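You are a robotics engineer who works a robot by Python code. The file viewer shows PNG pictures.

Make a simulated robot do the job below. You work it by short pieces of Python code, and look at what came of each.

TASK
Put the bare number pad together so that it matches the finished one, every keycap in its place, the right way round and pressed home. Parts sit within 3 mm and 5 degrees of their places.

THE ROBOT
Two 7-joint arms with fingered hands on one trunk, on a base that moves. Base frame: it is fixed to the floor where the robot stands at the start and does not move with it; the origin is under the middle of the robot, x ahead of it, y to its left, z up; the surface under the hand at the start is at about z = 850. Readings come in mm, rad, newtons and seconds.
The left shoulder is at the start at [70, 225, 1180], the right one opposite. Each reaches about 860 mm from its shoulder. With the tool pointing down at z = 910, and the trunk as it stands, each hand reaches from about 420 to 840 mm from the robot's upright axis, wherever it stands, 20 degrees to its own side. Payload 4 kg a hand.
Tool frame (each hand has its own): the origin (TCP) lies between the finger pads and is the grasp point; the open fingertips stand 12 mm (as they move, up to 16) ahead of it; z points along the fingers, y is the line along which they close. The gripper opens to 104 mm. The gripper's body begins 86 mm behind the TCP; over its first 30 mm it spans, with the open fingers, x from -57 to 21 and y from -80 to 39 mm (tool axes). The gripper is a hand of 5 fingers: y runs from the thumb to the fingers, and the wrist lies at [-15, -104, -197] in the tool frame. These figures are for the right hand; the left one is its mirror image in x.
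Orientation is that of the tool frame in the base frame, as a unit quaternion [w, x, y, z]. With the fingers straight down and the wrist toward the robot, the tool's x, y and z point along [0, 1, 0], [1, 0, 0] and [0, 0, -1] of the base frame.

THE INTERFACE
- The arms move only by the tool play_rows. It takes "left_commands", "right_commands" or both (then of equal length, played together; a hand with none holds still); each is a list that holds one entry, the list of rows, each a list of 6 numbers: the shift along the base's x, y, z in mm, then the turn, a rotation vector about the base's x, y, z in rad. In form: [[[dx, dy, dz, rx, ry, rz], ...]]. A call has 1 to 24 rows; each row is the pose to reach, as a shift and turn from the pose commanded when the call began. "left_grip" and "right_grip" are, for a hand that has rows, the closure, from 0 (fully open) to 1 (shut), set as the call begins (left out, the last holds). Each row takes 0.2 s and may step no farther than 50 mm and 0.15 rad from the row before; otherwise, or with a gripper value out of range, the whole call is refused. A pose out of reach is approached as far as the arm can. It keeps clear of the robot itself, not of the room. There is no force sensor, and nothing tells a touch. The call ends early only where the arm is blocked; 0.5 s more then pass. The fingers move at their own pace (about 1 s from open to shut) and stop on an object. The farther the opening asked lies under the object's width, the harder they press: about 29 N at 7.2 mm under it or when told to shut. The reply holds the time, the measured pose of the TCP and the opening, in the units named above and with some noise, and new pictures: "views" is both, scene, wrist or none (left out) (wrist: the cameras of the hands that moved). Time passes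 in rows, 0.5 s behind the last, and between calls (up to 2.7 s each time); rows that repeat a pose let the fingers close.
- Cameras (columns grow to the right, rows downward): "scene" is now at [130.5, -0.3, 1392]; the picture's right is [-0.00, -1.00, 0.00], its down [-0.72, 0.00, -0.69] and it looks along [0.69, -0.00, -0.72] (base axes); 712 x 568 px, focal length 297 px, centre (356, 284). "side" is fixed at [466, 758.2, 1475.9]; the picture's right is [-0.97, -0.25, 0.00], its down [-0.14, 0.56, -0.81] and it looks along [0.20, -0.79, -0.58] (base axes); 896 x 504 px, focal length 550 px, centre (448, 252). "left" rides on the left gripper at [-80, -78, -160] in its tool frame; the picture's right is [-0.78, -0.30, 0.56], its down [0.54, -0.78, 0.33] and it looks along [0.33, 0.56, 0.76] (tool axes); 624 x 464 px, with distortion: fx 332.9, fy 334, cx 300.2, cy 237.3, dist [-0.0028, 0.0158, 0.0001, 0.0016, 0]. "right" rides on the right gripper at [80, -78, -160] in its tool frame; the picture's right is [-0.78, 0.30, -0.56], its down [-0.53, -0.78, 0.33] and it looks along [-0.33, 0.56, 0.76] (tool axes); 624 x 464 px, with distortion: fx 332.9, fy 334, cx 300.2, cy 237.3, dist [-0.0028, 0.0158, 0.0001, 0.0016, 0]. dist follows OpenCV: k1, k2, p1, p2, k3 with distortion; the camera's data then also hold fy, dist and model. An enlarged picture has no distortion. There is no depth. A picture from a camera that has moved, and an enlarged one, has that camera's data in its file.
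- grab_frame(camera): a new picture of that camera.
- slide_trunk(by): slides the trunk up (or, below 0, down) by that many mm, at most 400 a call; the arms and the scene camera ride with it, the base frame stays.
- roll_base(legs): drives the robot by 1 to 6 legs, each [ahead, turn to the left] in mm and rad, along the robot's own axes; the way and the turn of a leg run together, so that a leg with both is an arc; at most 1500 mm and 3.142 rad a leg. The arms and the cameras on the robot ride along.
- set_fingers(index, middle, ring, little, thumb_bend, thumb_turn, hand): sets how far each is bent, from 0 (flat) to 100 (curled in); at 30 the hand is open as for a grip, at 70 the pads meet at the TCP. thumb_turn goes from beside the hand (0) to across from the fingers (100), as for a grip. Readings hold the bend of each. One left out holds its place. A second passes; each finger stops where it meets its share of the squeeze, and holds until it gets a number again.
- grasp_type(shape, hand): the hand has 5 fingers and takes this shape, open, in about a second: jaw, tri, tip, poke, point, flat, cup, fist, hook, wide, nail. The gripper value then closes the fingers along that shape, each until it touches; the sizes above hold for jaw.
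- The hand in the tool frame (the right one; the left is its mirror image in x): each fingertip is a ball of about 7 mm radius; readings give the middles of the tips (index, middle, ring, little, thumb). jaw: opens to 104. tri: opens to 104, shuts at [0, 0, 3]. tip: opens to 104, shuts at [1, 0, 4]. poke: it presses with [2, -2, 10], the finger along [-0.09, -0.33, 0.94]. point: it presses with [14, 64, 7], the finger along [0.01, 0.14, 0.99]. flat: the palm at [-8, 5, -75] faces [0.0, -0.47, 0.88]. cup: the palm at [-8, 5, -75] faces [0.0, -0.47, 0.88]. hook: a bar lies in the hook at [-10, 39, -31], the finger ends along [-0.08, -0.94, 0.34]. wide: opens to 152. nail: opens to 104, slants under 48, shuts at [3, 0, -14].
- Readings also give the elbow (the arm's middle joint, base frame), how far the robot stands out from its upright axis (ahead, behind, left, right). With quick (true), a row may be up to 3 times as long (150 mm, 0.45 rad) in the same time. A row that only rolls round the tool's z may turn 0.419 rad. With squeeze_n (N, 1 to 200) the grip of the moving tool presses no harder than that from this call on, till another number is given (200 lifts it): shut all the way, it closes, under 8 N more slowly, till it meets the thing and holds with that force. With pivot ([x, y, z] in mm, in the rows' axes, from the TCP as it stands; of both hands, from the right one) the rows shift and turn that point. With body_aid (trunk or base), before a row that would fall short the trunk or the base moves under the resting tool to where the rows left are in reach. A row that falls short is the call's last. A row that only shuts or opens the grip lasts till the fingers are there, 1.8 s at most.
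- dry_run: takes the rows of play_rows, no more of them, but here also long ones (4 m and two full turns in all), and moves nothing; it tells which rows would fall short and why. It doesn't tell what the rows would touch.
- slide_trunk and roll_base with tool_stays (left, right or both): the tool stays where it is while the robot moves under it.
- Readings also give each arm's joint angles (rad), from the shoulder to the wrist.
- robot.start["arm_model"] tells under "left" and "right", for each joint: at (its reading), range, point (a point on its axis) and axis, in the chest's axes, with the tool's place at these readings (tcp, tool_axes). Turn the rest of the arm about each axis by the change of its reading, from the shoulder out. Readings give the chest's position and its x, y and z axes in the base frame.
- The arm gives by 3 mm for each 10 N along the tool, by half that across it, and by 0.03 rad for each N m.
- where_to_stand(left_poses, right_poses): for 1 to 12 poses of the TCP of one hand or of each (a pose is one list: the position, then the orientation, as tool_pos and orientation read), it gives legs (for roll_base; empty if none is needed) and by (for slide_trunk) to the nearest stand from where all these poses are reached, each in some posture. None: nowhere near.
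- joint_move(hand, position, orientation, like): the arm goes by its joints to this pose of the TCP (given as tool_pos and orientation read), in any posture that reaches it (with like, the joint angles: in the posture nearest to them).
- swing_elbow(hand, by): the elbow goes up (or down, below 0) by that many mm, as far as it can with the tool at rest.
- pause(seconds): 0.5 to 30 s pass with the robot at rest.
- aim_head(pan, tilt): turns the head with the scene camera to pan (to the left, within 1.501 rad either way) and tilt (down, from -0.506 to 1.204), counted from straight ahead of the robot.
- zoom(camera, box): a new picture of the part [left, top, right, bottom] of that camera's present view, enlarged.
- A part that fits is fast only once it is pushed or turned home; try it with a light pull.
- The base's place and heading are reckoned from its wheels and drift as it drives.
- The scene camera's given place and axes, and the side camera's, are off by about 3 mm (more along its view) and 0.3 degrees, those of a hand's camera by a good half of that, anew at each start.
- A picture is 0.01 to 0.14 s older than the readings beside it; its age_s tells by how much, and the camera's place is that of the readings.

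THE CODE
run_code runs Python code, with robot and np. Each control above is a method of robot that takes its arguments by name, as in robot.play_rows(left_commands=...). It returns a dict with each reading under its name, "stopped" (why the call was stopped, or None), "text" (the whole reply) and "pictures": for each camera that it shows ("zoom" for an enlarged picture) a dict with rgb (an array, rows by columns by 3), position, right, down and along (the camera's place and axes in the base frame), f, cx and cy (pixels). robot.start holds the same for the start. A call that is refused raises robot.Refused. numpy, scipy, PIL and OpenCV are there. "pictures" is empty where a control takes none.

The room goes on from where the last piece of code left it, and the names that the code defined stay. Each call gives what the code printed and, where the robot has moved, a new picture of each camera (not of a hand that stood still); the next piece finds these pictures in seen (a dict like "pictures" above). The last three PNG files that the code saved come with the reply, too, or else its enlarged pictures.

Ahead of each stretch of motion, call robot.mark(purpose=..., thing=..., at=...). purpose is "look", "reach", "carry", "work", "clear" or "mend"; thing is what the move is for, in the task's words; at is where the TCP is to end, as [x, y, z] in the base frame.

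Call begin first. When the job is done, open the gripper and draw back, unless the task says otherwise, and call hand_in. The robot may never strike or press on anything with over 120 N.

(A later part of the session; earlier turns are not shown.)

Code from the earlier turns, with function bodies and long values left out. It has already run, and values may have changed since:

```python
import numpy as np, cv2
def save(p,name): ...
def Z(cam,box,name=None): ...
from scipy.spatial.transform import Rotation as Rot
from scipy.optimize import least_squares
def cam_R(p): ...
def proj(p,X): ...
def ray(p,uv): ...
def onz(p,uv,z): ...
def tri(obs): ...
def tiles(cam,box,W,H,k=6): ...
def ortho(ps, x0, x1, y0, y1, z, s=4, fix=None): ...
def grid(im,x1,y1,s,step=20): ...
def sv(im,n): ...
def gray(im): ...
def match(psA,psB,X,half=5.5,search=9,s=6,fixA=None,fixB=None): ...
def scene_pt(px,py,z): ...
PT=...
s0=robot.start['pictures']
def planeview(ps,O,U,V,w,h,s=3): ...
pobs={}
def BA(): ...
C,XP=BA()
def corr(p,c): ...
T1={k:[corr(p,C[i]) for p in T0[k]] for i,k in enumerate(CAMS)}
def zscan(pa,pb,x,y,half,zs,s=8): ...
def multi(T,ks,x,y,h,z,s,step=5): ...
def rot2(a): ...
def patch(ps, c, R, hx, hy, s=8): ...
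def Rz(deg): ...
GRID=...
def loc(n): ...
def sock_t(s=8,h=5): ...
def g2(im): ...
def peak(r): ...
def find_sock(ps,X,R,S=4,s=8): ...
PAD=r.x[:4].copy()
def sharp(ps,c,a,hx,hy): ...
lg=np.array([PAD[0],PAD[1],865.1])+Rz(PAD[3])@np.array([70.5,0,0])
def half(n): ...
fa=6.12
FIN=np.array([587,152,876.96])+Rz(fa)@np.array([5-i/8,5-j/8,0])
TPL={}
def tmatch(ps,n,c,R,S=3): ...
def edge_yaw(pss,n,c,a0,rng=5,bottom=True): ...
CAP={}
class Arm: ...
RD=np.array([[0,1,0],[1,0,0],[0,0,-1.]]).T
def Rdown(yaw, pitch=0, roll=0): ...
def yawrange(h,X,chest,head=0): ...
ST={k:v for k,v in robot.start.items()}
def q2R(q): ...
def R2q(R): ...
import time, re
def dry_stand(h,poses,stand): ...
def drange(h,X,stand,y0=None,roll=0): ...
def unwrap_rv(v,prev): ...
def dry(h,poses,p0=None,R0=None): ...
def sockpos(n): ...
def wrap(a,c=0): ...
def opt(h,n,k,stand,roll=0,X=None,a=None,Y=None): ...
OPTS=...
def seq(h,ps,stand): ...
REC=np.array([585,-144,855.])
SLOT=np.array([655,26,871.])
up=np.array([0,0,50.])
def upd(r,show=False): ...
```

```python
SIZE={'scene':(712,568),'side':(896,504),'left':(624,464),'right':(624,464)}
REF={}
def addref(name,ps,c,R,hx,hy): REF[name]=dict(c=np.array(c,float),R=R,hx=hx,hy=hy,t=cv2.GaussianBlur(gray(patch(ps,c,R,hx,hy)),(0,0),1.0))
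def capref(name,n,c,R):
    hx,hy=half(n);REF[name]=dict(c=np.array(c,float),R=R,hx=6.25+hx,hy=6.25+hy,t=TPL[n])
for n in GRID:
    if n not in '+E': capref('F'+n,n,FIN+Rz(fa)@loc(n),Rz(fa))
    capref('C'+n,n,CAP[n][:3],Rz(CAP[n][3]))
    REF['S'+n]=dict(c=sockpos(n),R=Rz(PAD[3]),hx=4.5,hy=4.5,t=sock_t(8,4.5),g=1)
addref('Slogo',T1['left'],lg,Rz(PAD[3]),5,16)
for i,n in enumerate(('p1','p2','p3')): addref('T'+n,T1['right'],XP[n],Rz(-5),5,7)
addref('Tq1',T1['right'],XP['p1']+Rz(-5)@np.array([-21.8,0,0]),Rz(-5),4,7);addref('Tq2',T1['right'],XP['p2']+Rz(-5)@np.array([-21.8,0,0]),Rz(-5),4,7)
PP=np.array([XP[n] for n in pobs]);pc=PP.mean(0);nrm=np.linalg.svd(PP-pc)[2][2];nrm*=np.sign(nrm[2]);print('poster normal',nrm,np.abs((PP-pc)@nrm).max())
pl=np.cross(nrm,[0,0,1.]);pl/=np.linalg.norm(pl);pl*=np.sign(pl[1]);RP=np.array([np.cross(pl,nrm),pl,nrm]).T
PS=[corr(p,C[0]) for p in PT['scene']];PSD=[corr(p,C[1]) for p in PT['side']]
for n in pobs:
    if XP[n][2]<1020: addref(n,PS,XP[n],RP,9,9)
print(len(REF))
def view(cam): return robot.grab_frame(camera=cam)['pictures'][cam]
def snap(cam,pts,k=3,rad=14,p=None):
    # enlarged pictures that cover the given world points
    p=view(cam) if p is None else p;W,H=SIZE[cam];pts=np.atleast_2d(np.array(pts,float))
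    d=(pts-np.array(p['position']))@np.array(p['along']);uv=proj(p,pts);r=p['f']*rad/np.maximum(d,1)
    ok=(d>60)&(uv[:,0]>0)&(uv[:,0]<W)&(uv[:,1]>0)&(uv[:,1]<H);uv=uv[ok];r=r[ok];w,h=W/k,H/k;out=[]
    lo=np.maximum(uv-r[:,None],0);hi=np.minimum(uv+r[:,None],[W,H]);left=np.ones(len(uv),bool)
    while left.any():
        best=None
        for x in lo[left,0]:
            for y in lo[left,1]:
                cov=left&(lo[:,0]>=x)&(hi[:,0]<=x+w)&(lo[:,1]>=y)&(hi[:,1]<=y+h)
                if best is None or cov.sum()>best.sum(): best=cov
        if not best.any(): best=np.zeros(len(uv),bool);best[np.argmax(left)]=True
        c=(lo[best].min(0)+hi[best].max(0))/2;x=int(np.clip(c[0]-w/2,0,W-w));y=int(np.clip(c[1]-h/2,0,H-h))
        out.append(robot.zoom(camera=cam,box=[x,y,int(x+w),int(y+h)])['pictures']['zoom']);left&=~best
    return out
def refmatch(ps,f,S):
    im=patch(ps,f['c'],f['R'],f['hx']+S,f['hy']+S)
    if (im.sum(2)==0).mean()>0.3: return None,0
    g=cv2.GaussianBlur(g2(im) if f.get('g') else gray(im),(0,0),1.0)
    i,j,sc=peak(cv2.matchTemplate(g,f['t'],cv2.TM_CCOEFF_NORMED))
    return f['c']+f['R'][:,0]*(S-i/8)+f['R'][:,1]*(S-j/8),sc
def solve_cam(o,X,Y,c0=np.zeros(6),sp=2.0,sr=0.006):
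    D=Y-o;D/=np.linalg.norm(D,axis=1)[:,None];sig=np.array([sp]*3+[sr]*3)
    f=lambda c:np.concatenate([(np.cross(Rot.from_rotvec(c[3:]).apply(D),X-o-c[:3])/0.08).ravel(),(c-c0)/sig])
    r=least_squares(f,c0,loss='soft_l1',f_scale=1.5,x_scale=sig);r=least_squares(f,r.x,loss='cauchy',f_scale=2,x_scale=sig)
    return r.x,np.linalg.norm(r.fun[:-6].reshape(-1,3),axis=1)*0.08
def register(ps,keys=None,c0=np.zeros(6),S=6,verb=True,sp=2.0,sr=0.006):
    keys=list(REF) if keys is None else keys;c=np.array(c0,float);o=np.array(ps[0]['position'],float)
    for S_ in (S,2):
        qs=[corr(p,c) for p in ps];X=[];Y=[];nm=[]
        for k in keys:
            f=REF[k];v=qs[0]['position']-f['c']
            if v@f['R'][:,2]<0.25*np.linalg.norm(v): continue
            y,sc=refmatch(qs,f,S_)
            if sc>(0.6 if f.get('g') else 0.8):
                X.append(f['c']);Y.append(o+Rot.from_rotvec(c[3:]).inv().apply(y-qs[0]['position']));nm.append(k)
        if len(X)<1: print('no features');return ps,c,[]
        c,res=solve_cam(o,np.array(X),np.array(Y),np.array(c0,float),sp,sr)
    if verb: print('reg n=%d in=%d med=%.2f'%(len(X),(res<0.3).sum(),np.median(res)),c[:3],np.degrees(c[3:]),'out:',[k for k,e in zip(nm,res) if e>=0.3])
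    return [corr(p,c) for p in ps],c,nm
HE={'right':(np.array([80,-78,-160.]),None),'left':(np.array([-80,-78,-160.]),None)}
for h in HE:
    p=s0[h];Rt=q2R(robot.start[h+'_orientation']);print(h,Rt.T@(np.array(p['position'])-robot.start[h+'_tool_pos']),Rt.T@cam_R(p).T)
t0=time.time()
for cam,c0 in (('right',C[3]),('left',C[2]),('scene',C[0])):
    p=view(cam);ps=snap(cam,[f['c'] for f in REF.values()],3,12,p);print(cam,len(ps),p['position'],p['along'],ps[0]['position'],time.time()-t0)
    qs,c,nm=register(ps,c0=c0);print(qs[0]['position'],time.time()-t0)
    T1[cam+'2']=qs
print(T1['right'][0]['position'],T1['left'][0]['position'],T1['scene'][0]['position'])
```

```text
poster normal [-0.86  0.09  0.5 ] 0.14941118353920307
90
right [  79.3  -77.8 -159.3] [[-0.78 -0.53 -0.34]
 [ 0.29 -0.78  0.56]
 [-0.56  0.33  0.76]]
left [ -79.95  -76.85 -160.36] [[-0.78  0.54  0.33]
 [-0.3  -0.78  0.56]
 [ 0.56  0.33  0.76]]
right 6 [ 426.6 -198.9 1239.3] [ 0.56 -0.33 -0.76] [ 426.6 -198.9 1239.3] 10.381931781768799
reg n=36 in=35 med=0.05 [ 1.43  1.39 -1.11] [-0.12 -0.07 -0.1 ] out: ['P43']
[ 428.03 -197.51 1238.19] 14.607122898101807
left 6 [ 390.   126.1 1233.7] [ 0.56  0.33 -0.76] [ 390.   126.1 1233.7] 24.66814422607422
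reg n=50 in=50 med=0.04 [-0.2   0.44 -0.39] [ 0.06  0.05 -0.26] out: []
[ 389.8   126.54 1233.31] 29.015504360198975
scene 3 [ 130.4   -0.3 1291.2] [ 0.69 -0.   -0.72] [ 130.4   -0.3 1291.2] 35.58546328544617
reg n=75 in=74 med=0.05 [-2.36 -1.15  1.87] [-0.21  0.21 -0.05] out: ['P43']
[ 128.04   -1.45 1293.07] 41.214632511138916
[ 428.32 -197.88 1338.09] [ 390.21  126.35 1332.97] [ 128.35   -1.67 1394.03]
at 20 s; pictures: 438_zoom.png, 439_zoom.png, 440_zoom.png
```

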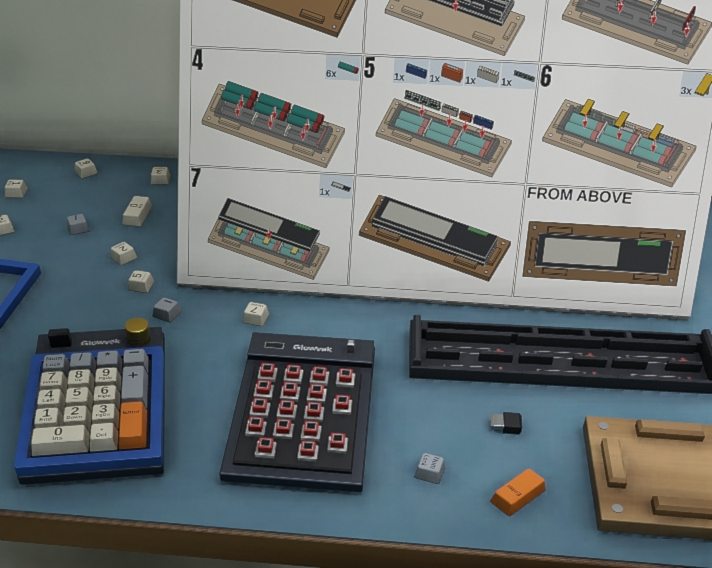

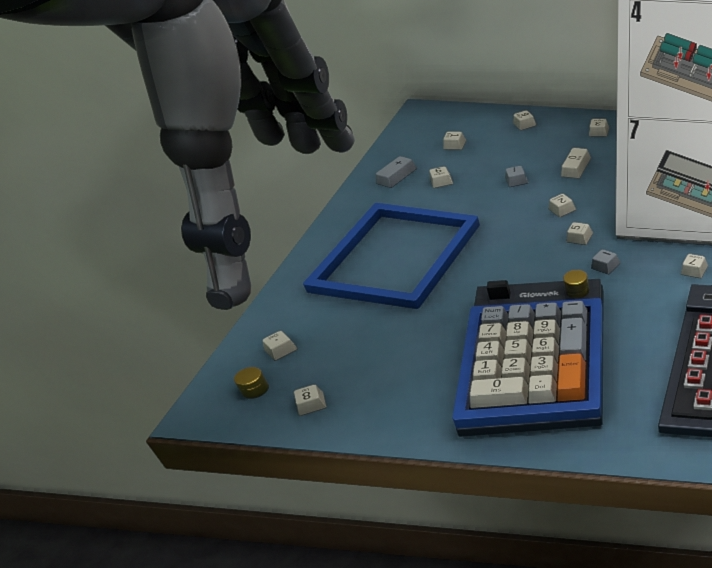

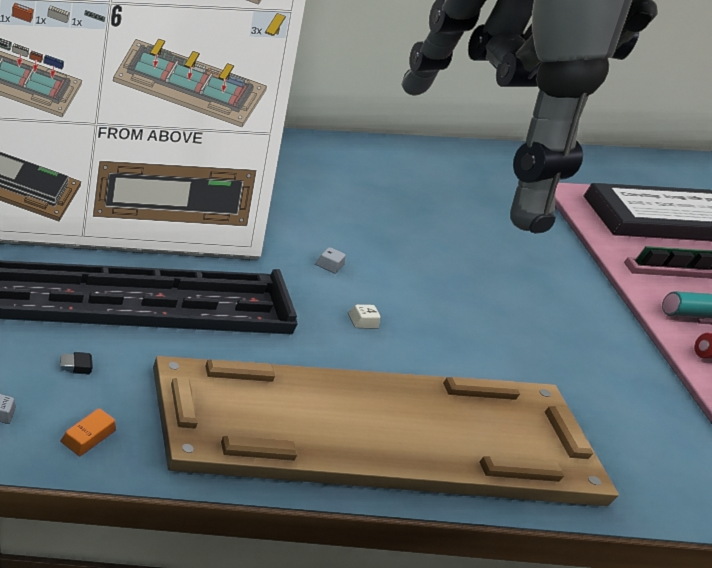

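```python
def nomR(h):
    sg=1 if h=='right' else -1
    Rs=[]
    for p,q in ((s0[h],robot.start[h+'_orientation']),): Rs.append(q2R(q).T@cam_R(p).T)
    # ideal mount: looks at a point on the tool, made symmetric
    return Rs[0]
A=(nomR('right')+np.diag([-1,1,1])@nomR('left')@np.diag([-1,1,1]))/2;u,_,vt=np.linalg.svd(A);A=u@vt
HE={'right':[np.array([80,-78,-160.]),A],'left':[np.array([-80,-78,-160.]),np.diag([-1,1,1])@A@np.diag([-1,1,1])]}
HE0={h:[v[0].copy(),v[1].copy()] for h,v in HE.items()}
def tool_from_cam(h,p,HEx=None):
    t,Rc=(HEx or HE)[h];Rt=cam_R(p).T@Rc.T;return np.array(p['position'])-Rt@t,Rt
def look_at(ps,X,h=14,s=14):
    # virtual view straight at X, s px per mm
    p=ps[0];d=np.asarray(X,float)-p['position'];d/=np.linalg.norm(d);l=-np.array(p['right']);l=l-d*(l@d);l/=np.linalg.norm(l)
    R=np.array([np.cross(l,-d),l,-d]).T;return patch(ps,X,R,h,h,s),R
def bright(im,g=0.6): return (255*(im/255.)**g).astype(np.uint8)
def ballview(ps,X,r=7,h=14,s=14):
    im,R=look_at(ps,X,h,s);im=bright(im);cv2.circle(im,(int((h*s-.5)*16),int((h*s-.5)*16)),int(r*s*16),(255,0,0),1,cv2.LINE_AA,4);return im
def shot(cam,pts,c,k=6,rad=14): return [corr(p,c) for p in snap(cam,pts,k,rad)]
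CC={'side':C[1].copy()}
def regcam(cam,keys=None,c0=None,k=3,verb=True,S=6,extra=None):
    keys=list(REF) if keys is None else keys
    p=view(cam);pts=[REF[n]['c'] for n in keys]+([] if extra is None else list(extra));ps=snap(cam,pts,k,12,p)
    qs,c,nm=register(ps,keys,c0=CC.get(cam,np.zeros(6)) if c0 is None else c0,verb=verb,S=S)
    return qs,c
def setpose(ps,ref):
    out=[]
    for p in ps:
        q=dict(p)
        for k in('position','right','down','along'): q[k]=ref[k]
        out.append(q)
    return out
def shot(cam,pts,ref,k=6,rad=14):
    p=setpose([view(cam)],ref)[0];return setpose(snap(cam,pts,k,rad,p),ref)
CC['scene']=C[0].copy()
pt,Rt=tool_from_cam('right',T1['right2'][0]);print(pt,Rot.from_matrix(Rt@RD.T).as_rotvec()*57.3)
tips=[pt+Rt@np.array(ST['right_fingertips'][i]) for i in (0,4)]
V={cam:shot(cam,tips,ref) for cam,ref in (('right',T1['right2'][0]),('scene',T1['scene2'][0]),('side',T1['side'][0]))}
sv(np.vstack([np.hstack([ballview(V[cam],X) for cam in V]) for X in tips]),'z1.png')
```

```text
[ 505.97 -277.8  1078.3 ] [-0.07 -0.01 -0.06]
at 26 s; pictures: z1.png
```

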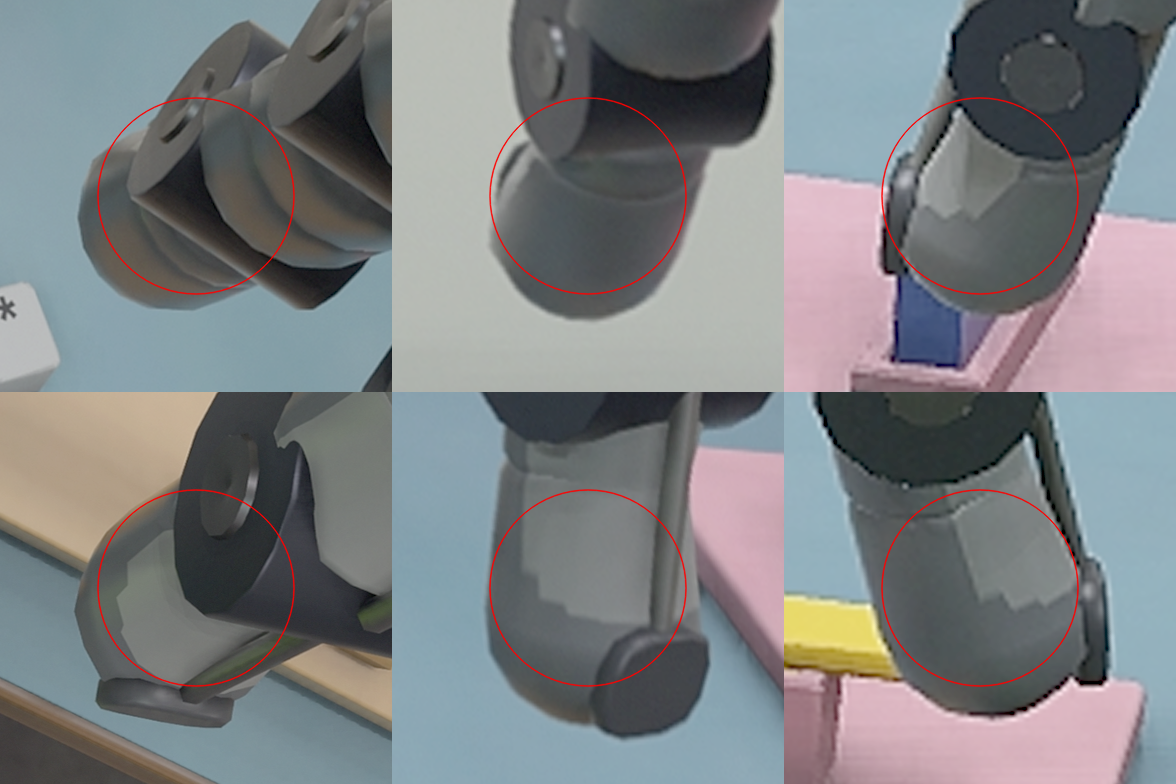

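```python
def tri_views(V,X,px,h=14,s=14):
    A=np.zeros((3,3));b=np.zeros(3);rs=[]
    for cam,(u,v) in px.items():
        im,R=look_at(V[cam],X,1,1);Y=X+R[:,0]*(h-(v+.5)/s)+R[:,1]*(h-(u+.5)/s);o=V[cam][0]['position'];d=(Y-o)/np.linalg.norm(Y-o);M=np.eye(3)-np.outer(d,d);A+=M;b+=M@o;rs.append((M,o))
    P=np.linalg.solve(A,b);return P,[round(float(np.linalg.norm(M@(P-o))),2) for M,o in rs]
for X,px in zip(tips,({'right':(176,212),'scene':(193,224),'side':(211,220)},{'right':(178,206),'scene':(198,230),'side':(204,223)})):
    P,res=tri_views(V,X,px);print(Rt.T@(P-X),res)
ptl,Rtl=tool_from_cam('left',T1['left2'][0]);print(ptl,Rot.from_matrix(Rtl@RD.T).as_rotvec()*57.3)
tipsl=[ptl+Rtl@np.array(ST['left_fingertips'][i]) for i in (0,4)]
VL={cam:shot(cam,tipsl,ref) for cam,ref in (('left',T1['left2'][0]),('scene',T1['scene2'][0]),('side',T1['side'][0]))}
sv(np.vstack([np.hstack([ballview(VL[cam],X) for cam in VL]) for X in tipsl]),'z1.png')
VR={cam:shot(cam,[[585,-140,852]],ref) for cam,ref in (('right',T1['right2'][0]),('scene',T1['scene2'][0]),('side',T1['side'][0]))}
VR['side']=T1['side']
def box_overlay(ps,c,R,lo,hi,X=None,h=16,s=16,col=(255,0,0),im=None):
    X=c if X is None else X;im0,Rv=look_at(ps,X,h,s);im=bright(im0) if im is None else im;o=ps[0]['position']
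    cs=np.array([[x,y,z] for x in(lo[0],hi[0]) for y in(lo[1],hi[1]) for z in(lo[2],hi[2])])@R.T+c
    d=cs-o;t=((X-o)@Rv[:,2])/(d@Rv[:,2]);Y=o+d*t[:,None]-X;uv=np.stack([(h-Y@Rv[:,1])*s-.5,(h-Y@Rv[:,0])*s-.5],1)
    for i in range(8):
        for k in (1,2,4):
            if not i&k: cv2.line(im,tuple((uv[i]*16).astype(int)),tuple((uv[i|k]*16).astype(int)),col,1,cv2.LINE_AA,4)
    return im
RECc=np.array([585.0,-143.3,851.5]);RECa=-5.4
def recview(ps,c,R,h=16,s=16):
    im=box_overlay(ps,c,R,[-7.5,-6,-3.5],[7.5,6,3.5],h=h,s=s);return box_overlay(ps,c,R,[-6,6,-2.25],[6,15,2.25],col=(0,255,0),im=im,h=h,s=s)
sv(np.hstack([recview(VR[k],RECc,Rz(RECa)) for k in VR]),'z2.png')
SLc=PAD[:3]+Rz(PAD[3])@np.array([70.5,28,0]);SLc[2]=865.1
sv(np.hstack([box_overlay(T1[k],SLc,Rz(PAD[3]),[-2.6,-6.4,0],[2.6,6.4,0],h=12,s=20) for k in ('left2','scene2','side')]),'z3.png')
```

```text
[ 0.33 -1.15  1.61] [0.15, 0.09, 0.09]
[-0.31 -0.92  2.27] [0.25, 0.24, 0.16]
[ 467.85  206.   1073.06] [-0.06  0.12 -0.28]
at 36 s; pictures: z1.png, z2.png, z3.png
```

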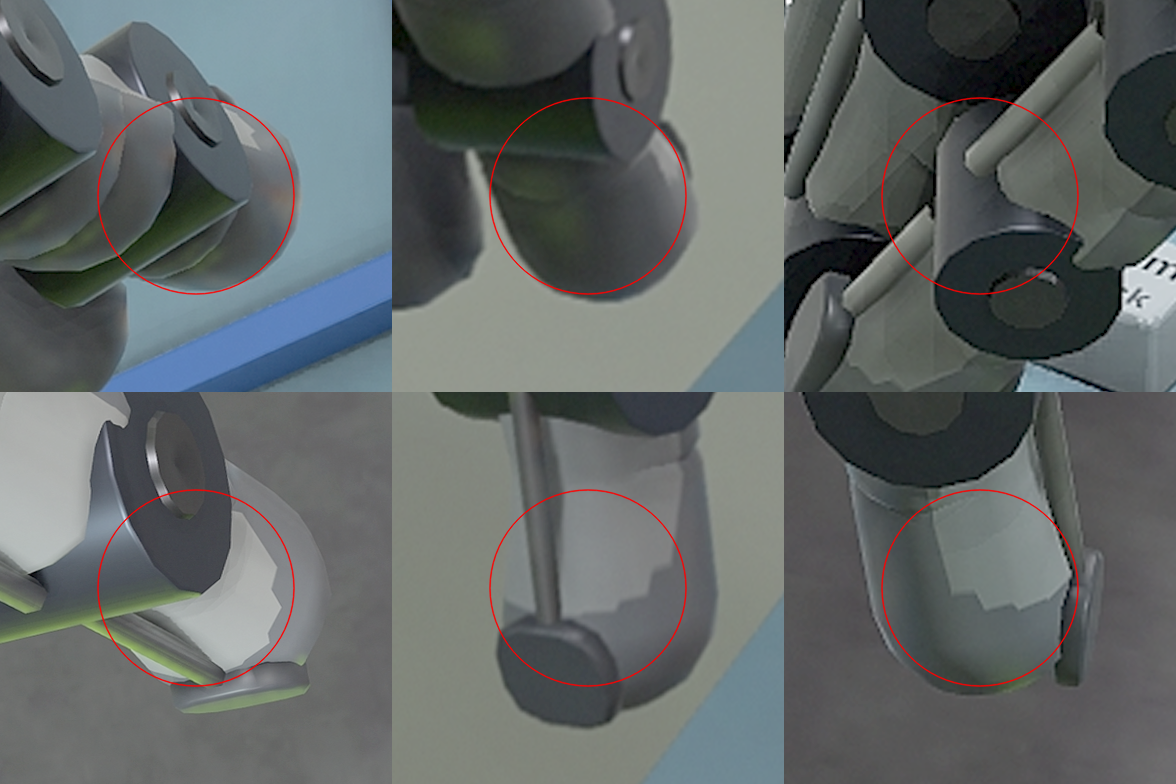

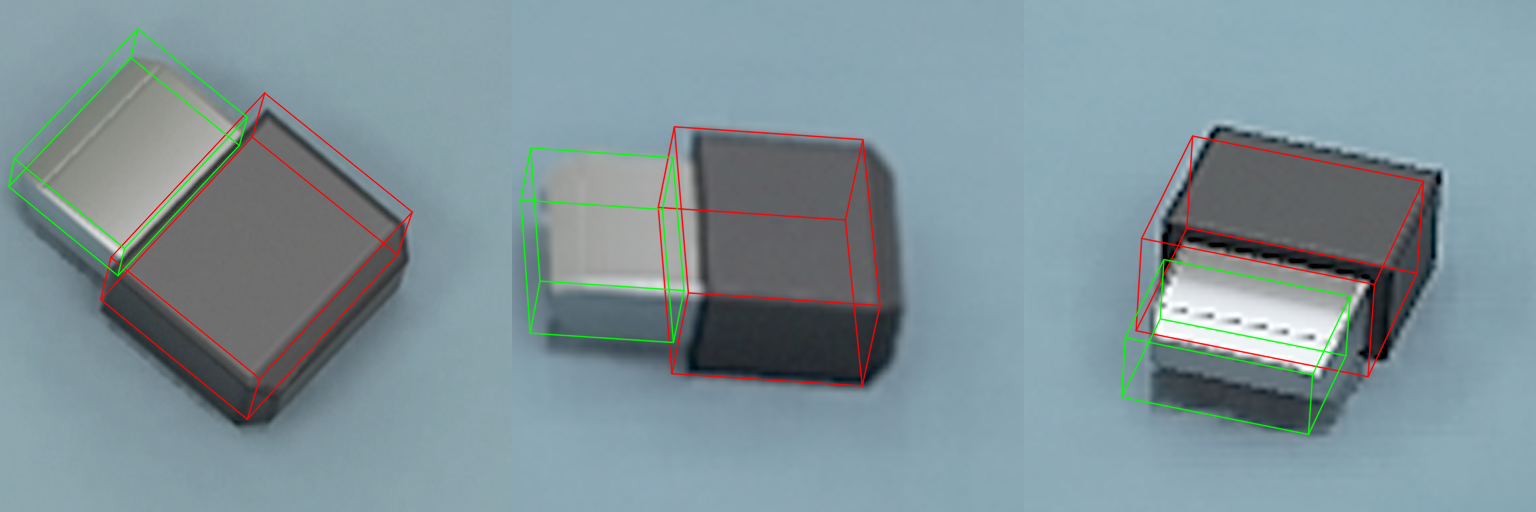

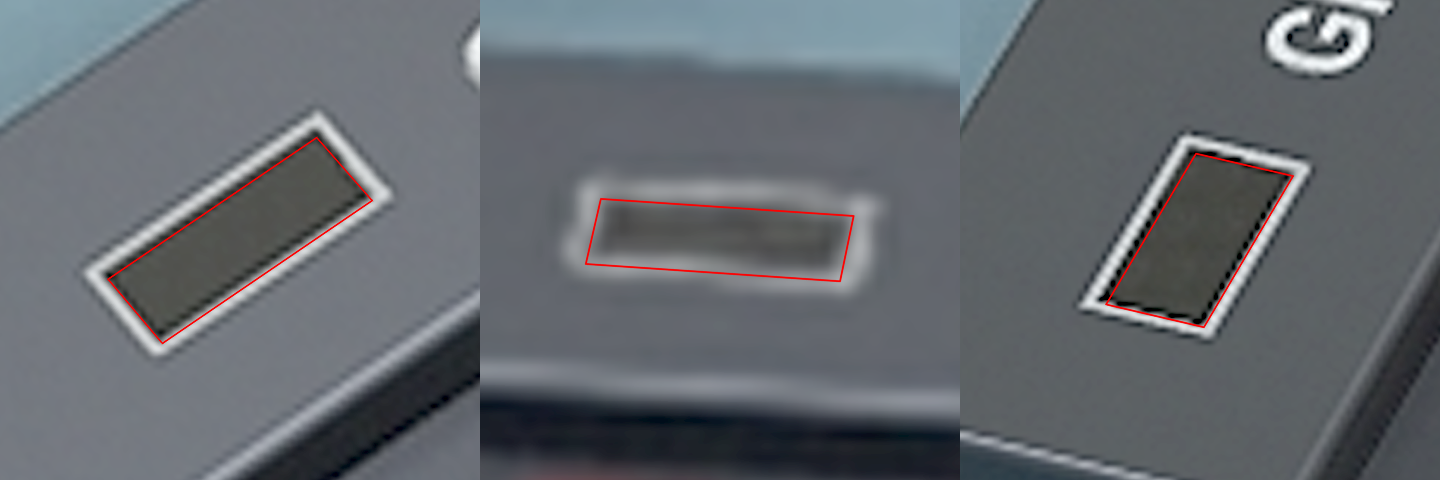

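```python
HE['right'][0]=HE0['right'][0]-np.array([0,-1.0,1.95])
P,res=tri_views(VL,tipsl[0],{'left':(203,195),'scene':(206,204)});d1=Rtl.T@(P-tipsl[0]);print(d1,res)
P,res=tri_views(VL,tipsl[1],{'left':(226,188),'scene':(220,216),'side':(186,202)});d2=Rtl.T@(P-tipsl[1]);print(d2,res)
HE['left'][0]=HE0['left'][0]-(d1+d2)/2
def R6(v): return Rdown(v[3],v[4],v[5])
def to6(p,R,ref=0):
    a=Rot.from_matrix(R@RD.T).as_euler('ZYX',degrees=True);return np.array([*p,wrap(a[0],ref),-a[1],a[2]])
CMD={'right':to6(*tool_from_cam('right',T1['right2'][0])),'left':to6(*tool_from_cam('left',T1['left2'][0]))}
for h in CMD: CMD[h][3:]=0
print(CMD)
def plan(h,wps,pre=0,post=0,amax=0.135,start=None,smooth=True):
    cur=(CMD[h] if start is None else start).copy();out=[cur.copy()]*(pre+1)
    for w,sp in wps:
        w=np.array(w,float);ang=np.linalg.norm(Rot.from_matrix(R6(w)@R6(cur).T).as_rotvec());ang=max(ang,np.radians(np.linalg.norm(w[3:]-cur[3:])))
        n=max(1,int(np.ceil(max(np.linalg.norm(w[:3]-cur[:3])/sp,ang/amax)-1e-6)))
        out+=[cur+(w-cur)*(i+1)/n for i in range(n)];cur=w
    out=np.array(out+[cur]*post)
    if smooth and len(out)>pre+3:
        o=out.copy();st=np.linalg.norm(np.diff(o[:,:3],axis=0),axis=1)
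        for i in range(pre+1,len(o)-1-post):
            if min(st[i-1],st[i])>12: out[i]=(o[i-1]+2*o[i]+o[i+1])/4
    return out[1:]
def rows_of(h,P,c=None):
    c=CMD[h] if c is None else c;R0=R6(c);rows=[];prev=np.zeros(3)
    for v in P:
        prev=unwrap_rv(Rot.from_matrix(R6(v)@R0.T).as_rotvec(),prev);rows.append([*(v[:3]-c[:3]),*prev])
    return np.array(rows).round(5).tolist()
def check(h,P):
    P=np.array(P);idx=np.unique(np.round(np.linspace(0,len(P)-1,min(24,len(P)))).astype(int))
    r=robot.dry_run(**{h+'_commands':[rows_of(h,P[idx])]});ok='would fall short' not in r['text']
    if not ok: print('DRY',len(P),idx.tolist(),r['text'].split('\n')[0])
    return ok
def play(paths,grips={},force=False,**kw):
    n=max(len(P) for P in paths.values());paths={h:np.vstack([P]+[P[-1:]]*(n-len(P))) for h,P in paths.items()}
    if not force:
        for h,P in paths.items():
            if not check(h,P): raise RuntimeError('not in reach')
    for a in range(0,n,24):
        args=dict(kw)
        for h,P in paths.items():
            args[h+'_commands']=[rows_of(h,P[a:a+24])]
            if h in grips and a==0: args[h+'_grip']=float(grips[h])
        r=upd(robot.play_rows(**args))
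        for h,P in paths.items(): CMD[h]=P[a:a+24][-1].copy()
        if r.get('stopped'): print(r['text']);raise RuntimeError('stopped')
    for h in paths: print(h,'n',n,'cmd',CMD[h],'read-cmd',to6(r[h+'_tool_pos'],q2R(r[h+'_orientation']),CMD[h][3])-CMD[h],'w',r[h+'_grip_width'],'tips',r[h+'_fingertips'][0],r[h+'_fingertips'][4],'chest z',r['chest position'][2])
    return r
def move(h,wps,grip=None,pre=0,post=0,amax=0.135,force=False,**kw):
    return play({h:plan(h,wps,pre,post,amax)},{} if grip is None else {h:grip},force,**kw)
RECc=np.array([584.3,-144.7,851.5])
robot.mark(purpose='reach',thing='receiver plug',at=[584,-146,857])
r=move('right',[([575,-165,930,-5.4,0,33],38),([584,-148,885,-5.4,0,35],18)],grip=0.72);print(r['text'])
```

```text
[-0.24  0.54  1.03] [0.14, 0.14]
[-1.48  0.13  1.89] [0.21, 0.17, 0.31]
{'right': array([ 504.97, -277.8 , 1076.35,    0.  ,    0.  ,    0.  ]), 'left': array([ 468.18,  205.14, 1071.61,    0.  ,    0.  ,    0.  ])}
right n 9 cmd [ 584.  -148.   885.    -5.4    0.    35. ] read-cmd [ 0.2  -2.    2.9   0.17 -0.11 -0.24] w 26.3 tips [-0.2, 21.5, 4.5] [-0.1, -22.1, 2.9] chest z 1082.5
t: 39.7
left_tool_pos: [466.9, 206.4, 1073.6]
left_orientation: [0.0, 0.707, 0.707, -0.002]
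left_grip_width: 103.8
left_shape: jaw
left_bend: [30.0, 30.0, 30.0, 30.0, 30.0, 97.0]
left_fingertips: [[-6.4, 58.0, 3.0], [11.5, 57.8, 3.5], [27.3, 59.7, 0.3], [43.0, 56.7, -18.5], [0.1, -58.5, 2.1]]
left_joint angles: [1.471, 0.808, -0.745, 2.119, 1.246, -2.005, 1.03]
left_elbow: [310.1, 452.1, 1073.4]
right_tool_pos: [584.2, -150.0, 887.9]
right_orientation: [-0.202, 0.705, 0.643, 0.22]
right_grip_width: 26.3
right_shape: tip
right_bend: [58.0, 93.0, 95.0, 96.0, 60.0, 100.0]
right_fingertips: [[-0.2, 21.5, 4.5], [-8.8, -3.9, -47.5], [-25.8, -7.1, -55.6], [-37.1, -8.2, -61.7], [-0.1, -22.1, 2.9]]
right_joint angles: [0.864, 0.859, -0.778, 1.909, -2.149, 1.073, -2.011]
right_elbow: [248.9, -463.8, 944.8]
right joints allow a turn about the tool's z of: [5.585, -0.524]
trunk travel left (down, up): [-575.0, 365.0]
robot x, y, heading: [-3.3, -0.1, 0.002]
stands out: [630.0, 270.0, 532.0, 546.0]
chest position: [0.0, -0.4, 1082.5]
chest axes: [[1.0, 0.0, -0.0001], [0.0, 1.0, 0.0], [0.0001, 0.0, 1.0]]
head pan, tilt: [-0.003, 0.81]
at 40 s; pictures: scene, right, side
```

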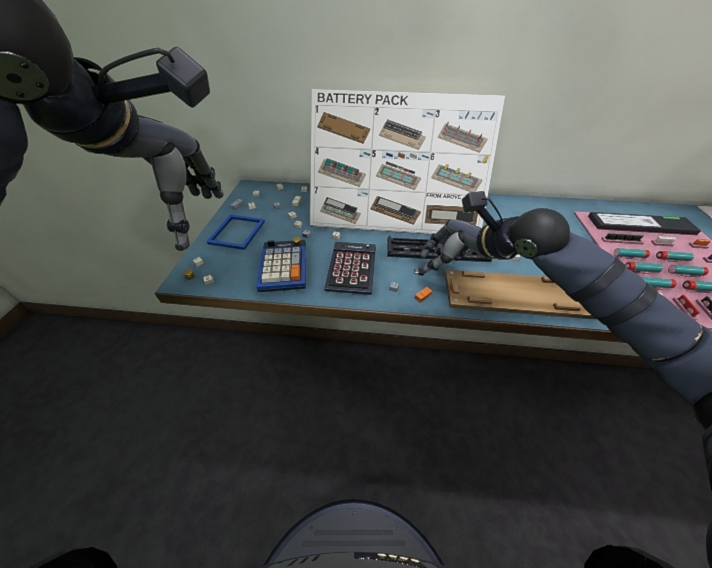

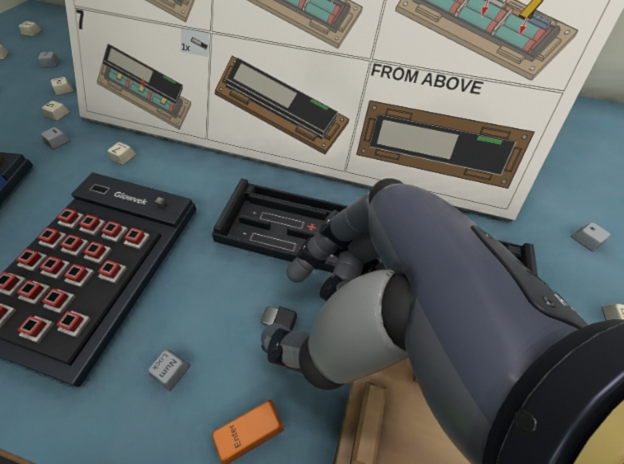

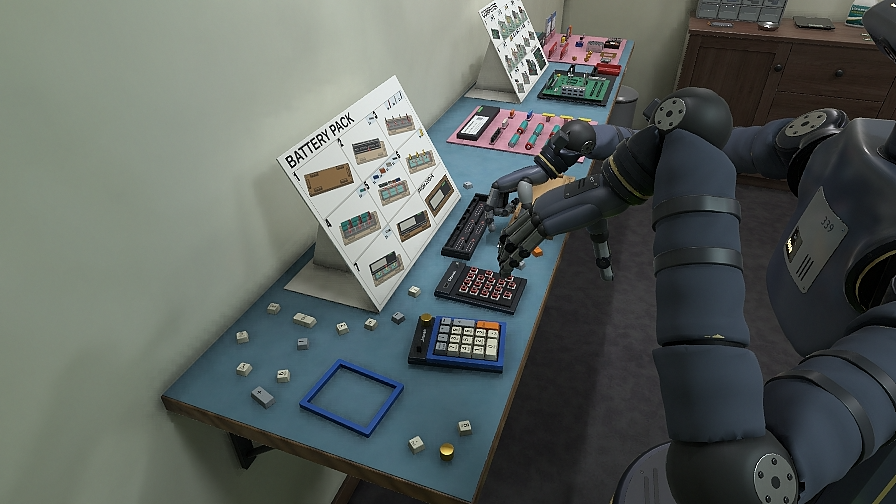

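```python
del REF['P43']
CT={'right':np.array([0,0,0,0,0,0.]),'left':np.zeros(6)}
def near(X,n,pre=None):
    ks=[k for k in REF if pre is None or k[0] in pre]
    return sorted(ks,key=lambda k:np.linalg.norm(REF[k]['c']-np.array(X)[:3]))[:n]
def vis(p,keys,cam,mg=8):
    W,H=SIZE[cam];X=np.array([REF[k]['c'] for k in keys]);uv=proj(p,X);d=(X-np.array(p['position']))@np.array(p['along'])
    return [k for k,u,dd in zip(keys,uv,d) if dd>60 and mg<u[0]<W-mg and mg<u[1]<H-mg]
TRUE={};CAMP={}
def locate(h,nmax=45,k=2,verb=True,keys=None):
    p=view(h);ks=vis(p,near(CMD[h],200) if keys is None else keys,h)[:nmax]
    ps=snap(h,[REF[n]['c'] for n in ks],k,12,p);qs,c,nm=register(ps,ks,verb=verb,S=6)
    CAMP[h]=qs;pt,Rt=tool_from_cam(h,qs[0]);TRUE[h]=to6(pt,Rt,CMD[h][3]);print(h,'true',TRUE[h],'true-cmd',TRUE[h]-CMD[h]);return TRUE[h]
def regscene(nmax=60,k=3,X=None,verb=True):
    p=view('scene');ks=vis(p,near(PAD[:3] if X is None else X,200),'scene')[:nmax]
    ps=snap('scene',[REF[n]['c'] for n in ks],k,12,p);qs,c,nm=register(ps,ks,c0=CC['scene'],verb=verb,S=6);CAMP['scene']=qs;CC['scene']=c;return qs
CAMP['side']=T1['side']
def tipsw(h,v=None):
    v=TRUE[h] if v is None else v;return [v[:3]+R6(v)@np.array(ST[h+'_fingertips'][i]) for i in (0,4)]
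locate('right');regscene()
tips=tipsw('right');print(tips)
V={cam:shot(cam,tips,CAMP[cam][0]) for cam in ('right','scene','side')}
sv(np.vstack([np.hstack([ballview(V[cam],X,r_) for cam in V]) for X,r_ in zip(tips,(6.8,7.4))]),'z1.png')
```

```text
reg n=39 in=39 med=0.05 [ 1.68 -0.05  0.45] [-0.13 -0.1  -0.09] out: []
right true [ 584.04 -148.76  885.34   -5.31   -0.13   34.82] true-cmd [ 0.04 -0.76  0.34  0.09 -0.13 -0.18]
reg n=50 in=50 med=0.04 [-2.34 -1.22  2.01] [-0.21  0.22 -0.04] out: []
[array([ 605.66, -148.35,  881.49]), array([ 562.17, -145.15,  882.95])]
at 40 s; pictures: z1.png
```

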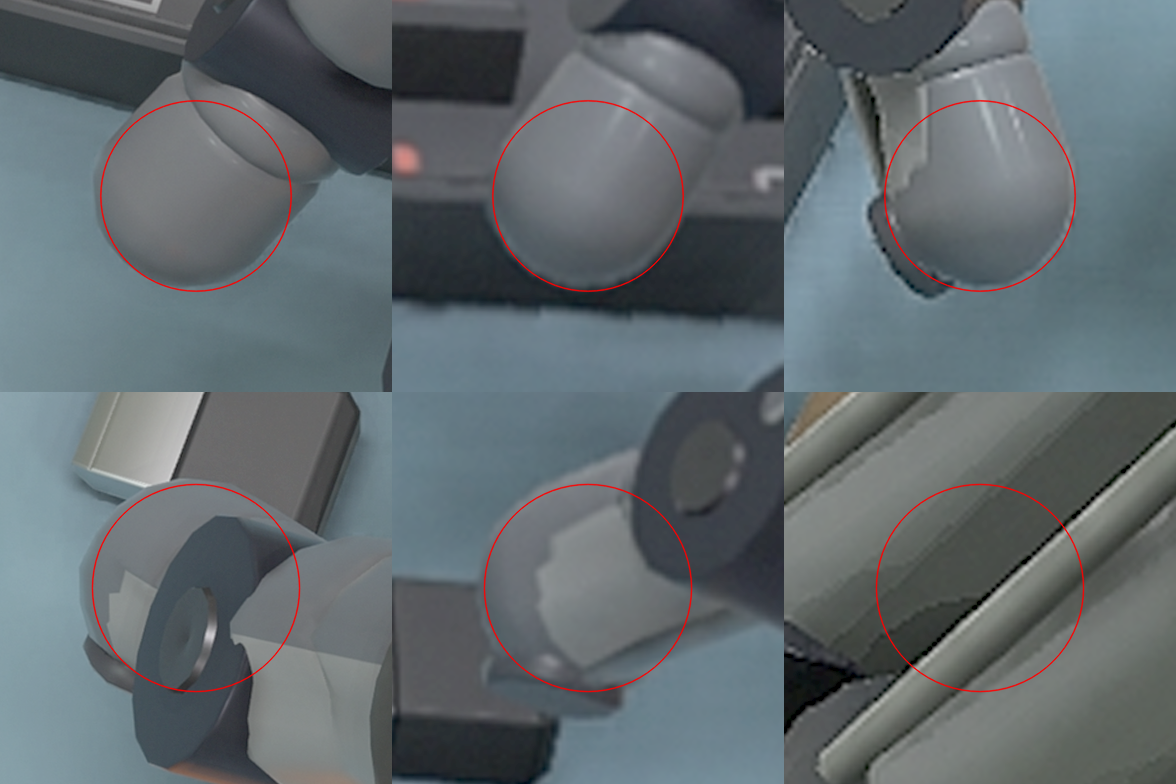

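```python
def cmd_for(h,ptool,X,ang,off=None):
    off=TRUE[h]-CMD[h] if off is None else off
    v=np.array([0,0,0,*ang],float);v[:3]=np.array(X,float)-R6(v)@np.array(ptool,float);return v-off
OFF={'right':TRUE['right']-CMD['right']}
g=cmd_for('right',[0.1,-0.3,3.8],[584.2,-146.0,855.0],[-6.6,2.0,35]);print(g)
r=move('right',[(g+[0,0,6,0,0,0],12),(g,3)])
locate('right');tips=tipsw('right');print(tips)
V={cam:shot(cam,[RECc],CAMP[cam][0],6,25) for cam in ('right','scene','side')}
sv(np.hstack([recview(V[k],RECc,Rz(RECa),30,8) for k in V]),'z1.png')
```

```text
[ 584.1  -147.51  857.72   -6.69    2.13   35.18]
right n 4 cmd [ 584.1  -147.51  857.72   -6.69    2.13   35.18] read-cmd [ 0.2  -2.19  5.88 -0.08  0.15  0.1 ] w 27.1 tips [-0.2, 21.5, 4.5] [0.4, -22.2, 2.9] chest z 1082.2
reg n=39 in=39 med=0.06 [ 0.98 -0.48 -0.72] [-0.09  0.01 -0.01] out: []
right true [ 584.43 -149.02  861.72   -6.83    2.34   35.2 ] true-cmd [ 0.33 -1.52  4.   -0.14  0.21  0.02]
[array([ 606.2 , -149.18,  858.81]), array([ 562.73, -144.41,  858.67])]
at 41 s; pictures: scene, right, side, z1.png
```

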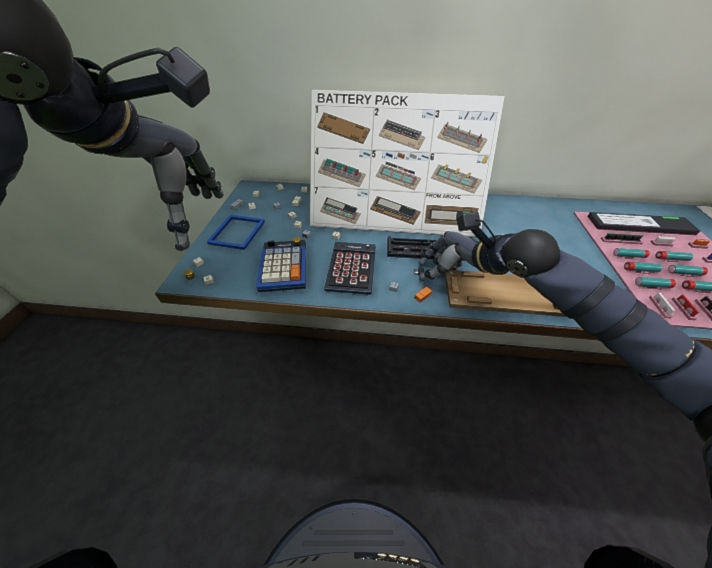

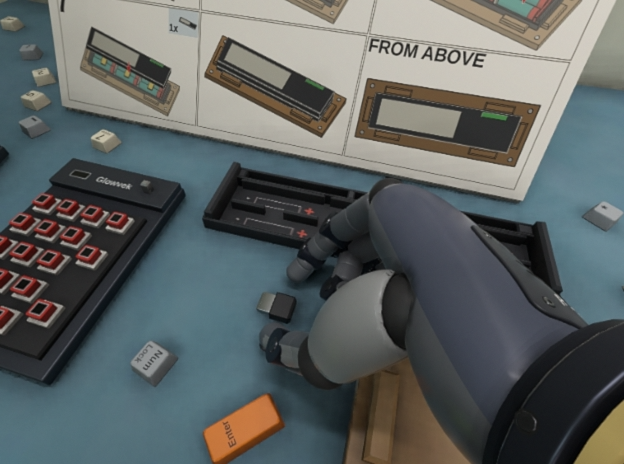

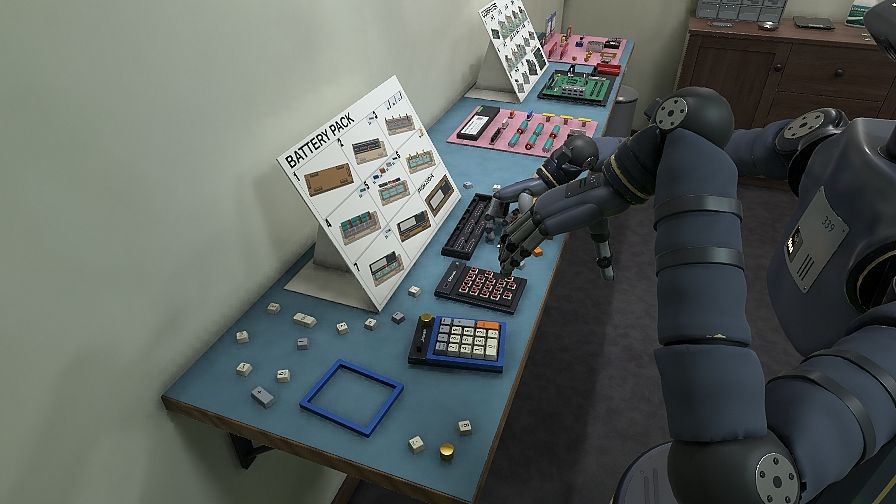

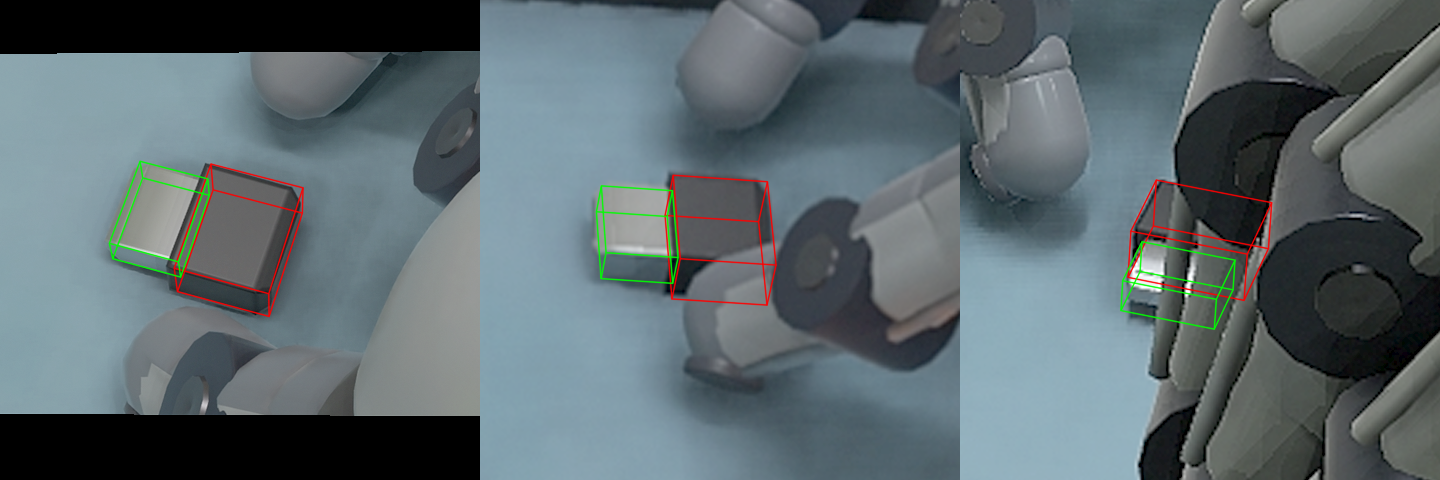

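```python
print(r['text'])
z=Z('scene',[400,222,500,302],'z1.png')
z=Z('side',[450,170,560,260],'z2.png')
z=Z('left',[540,0,624,100],'z3.png')
rr=robot.grab_frame(camera='right');print(rr['text'])
```

```text
t: 40.7
left_tool_pos: [466.2, 206.0, 1074.4]
left_orientation: [0.0, 0.707, 0.707, -0.001]
left_grip_width: 103.8
left_shape: jaw
left_bend: [30.0, 30.0, 30.0, 30.0, 30.0, 97.0]
left_fingertips: [[-6.4, 58.0, 3.0], [11.5, 57.8, 3.5], [27.3, 59.7, 0.3], [43.0, 56.7, -18.5], [0.1, -58.5, 2.1]]
left_joint angles: [1.471, 0.808, -0.745, 2.119, 1.244, -2.005, 1.03]
left_elbow: [310.1, 452.1, 1073.4]
right_tool_pos: [584.3, -149.7, 863.6]
right_orientation: [-0.187, 0.708, 0.637, 0.239]
right_grip_width: 27.1
right_shape: tip
right_bend: [58.0, 93.0, 95.0, 96.0, 59.0, 100.0]
right_fingertips: [[-0.2, 21.5, 4.5], [-8.8, -3.9, -47.5], [-25.8, -7.1, -55.6], [-37.1, -8.2, -61.7], [0.4, -22.2, 2.9]]
right_joint angles: [0.791, 0.864, -0.789, 1.925, -2.257, 0.993, -1.969]
right_elbow: [240.3, -468.4, 933.6]
right joints allow a turn about the tool's z of: [5.585, -0.524]
trunk travel left (down, up): [-575.0, 365.0]
robot x, y, heading: [-3.3, -0.1, 0.002]
stands out: [628.0, 270.0, 532.0, 547.0]
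chest position: [-1.6, 0.8, 1082.2]
chest axes: [[1.0, -0.0001, 0.0008], [0.0001, 1.0, 0.0002], [-0.0008, -0.0002, 1.0]]
head pan, tilt: [-0.003, 0.81]
taken
at 41 s; pictures: z1.png, z2.png, z3.png
```

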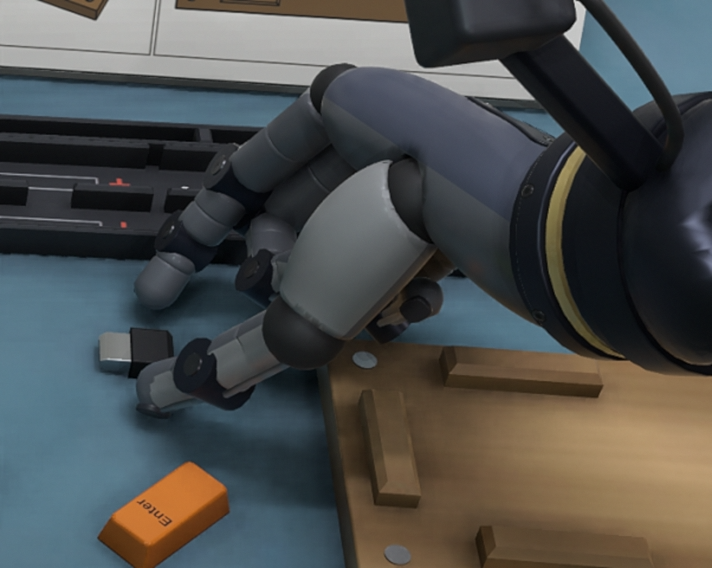

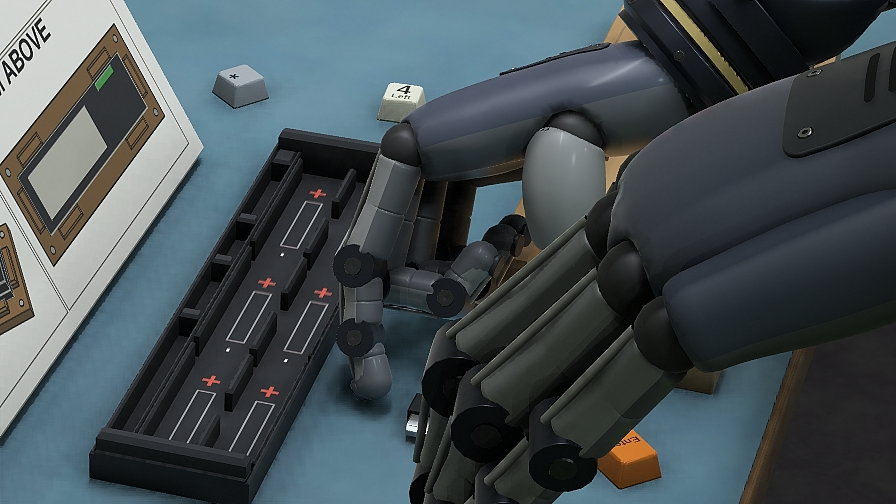

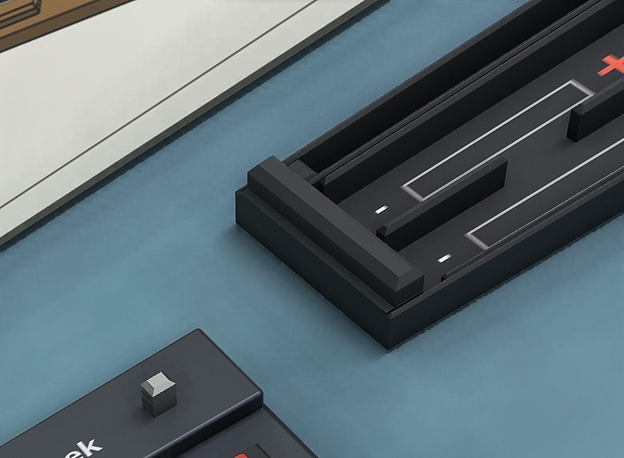

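```python
regscene()
V={cam:shot(cam,tips,CAMP[cam][0]) for cam in ('right','scene','side')}
sv(np.vstack([np.hstack([ballview(V[cam],X,r_,20,10) for cam in V]) for X,r_ in zip(tips,(6.8,7.4))]),'z1.png')
v=TRUE['right'];print([v[:3]+R6(v)@np.array(t) for t in ST['right_fingertips']])
X=np.array([600,-195,865.])
V={cam:shot(cam,[X],CAMP[cam][0],4,40) for cam in ('right','scene','side')}
sv(np.hstack([bright(look_at(V[cam],X,50,6)[0],0.45) for cam in V]),'z2.png')
```

```text
reg n=50 in=50 med=0.04 [-2.4  -1.39  2.16] [-0.21  0.23 -0.03] out: []
[array([ 606.2 , -149.18,  858.81]), array([ 575.08, -182.72,  895.27]), array([ 569.83, -200.79,  891.97]), array([ 567.29, -213.32,  890.39]), array([ 562.73, -144.41,  858.67])]
at 41 s; pictures: z1.png, z2.png
```

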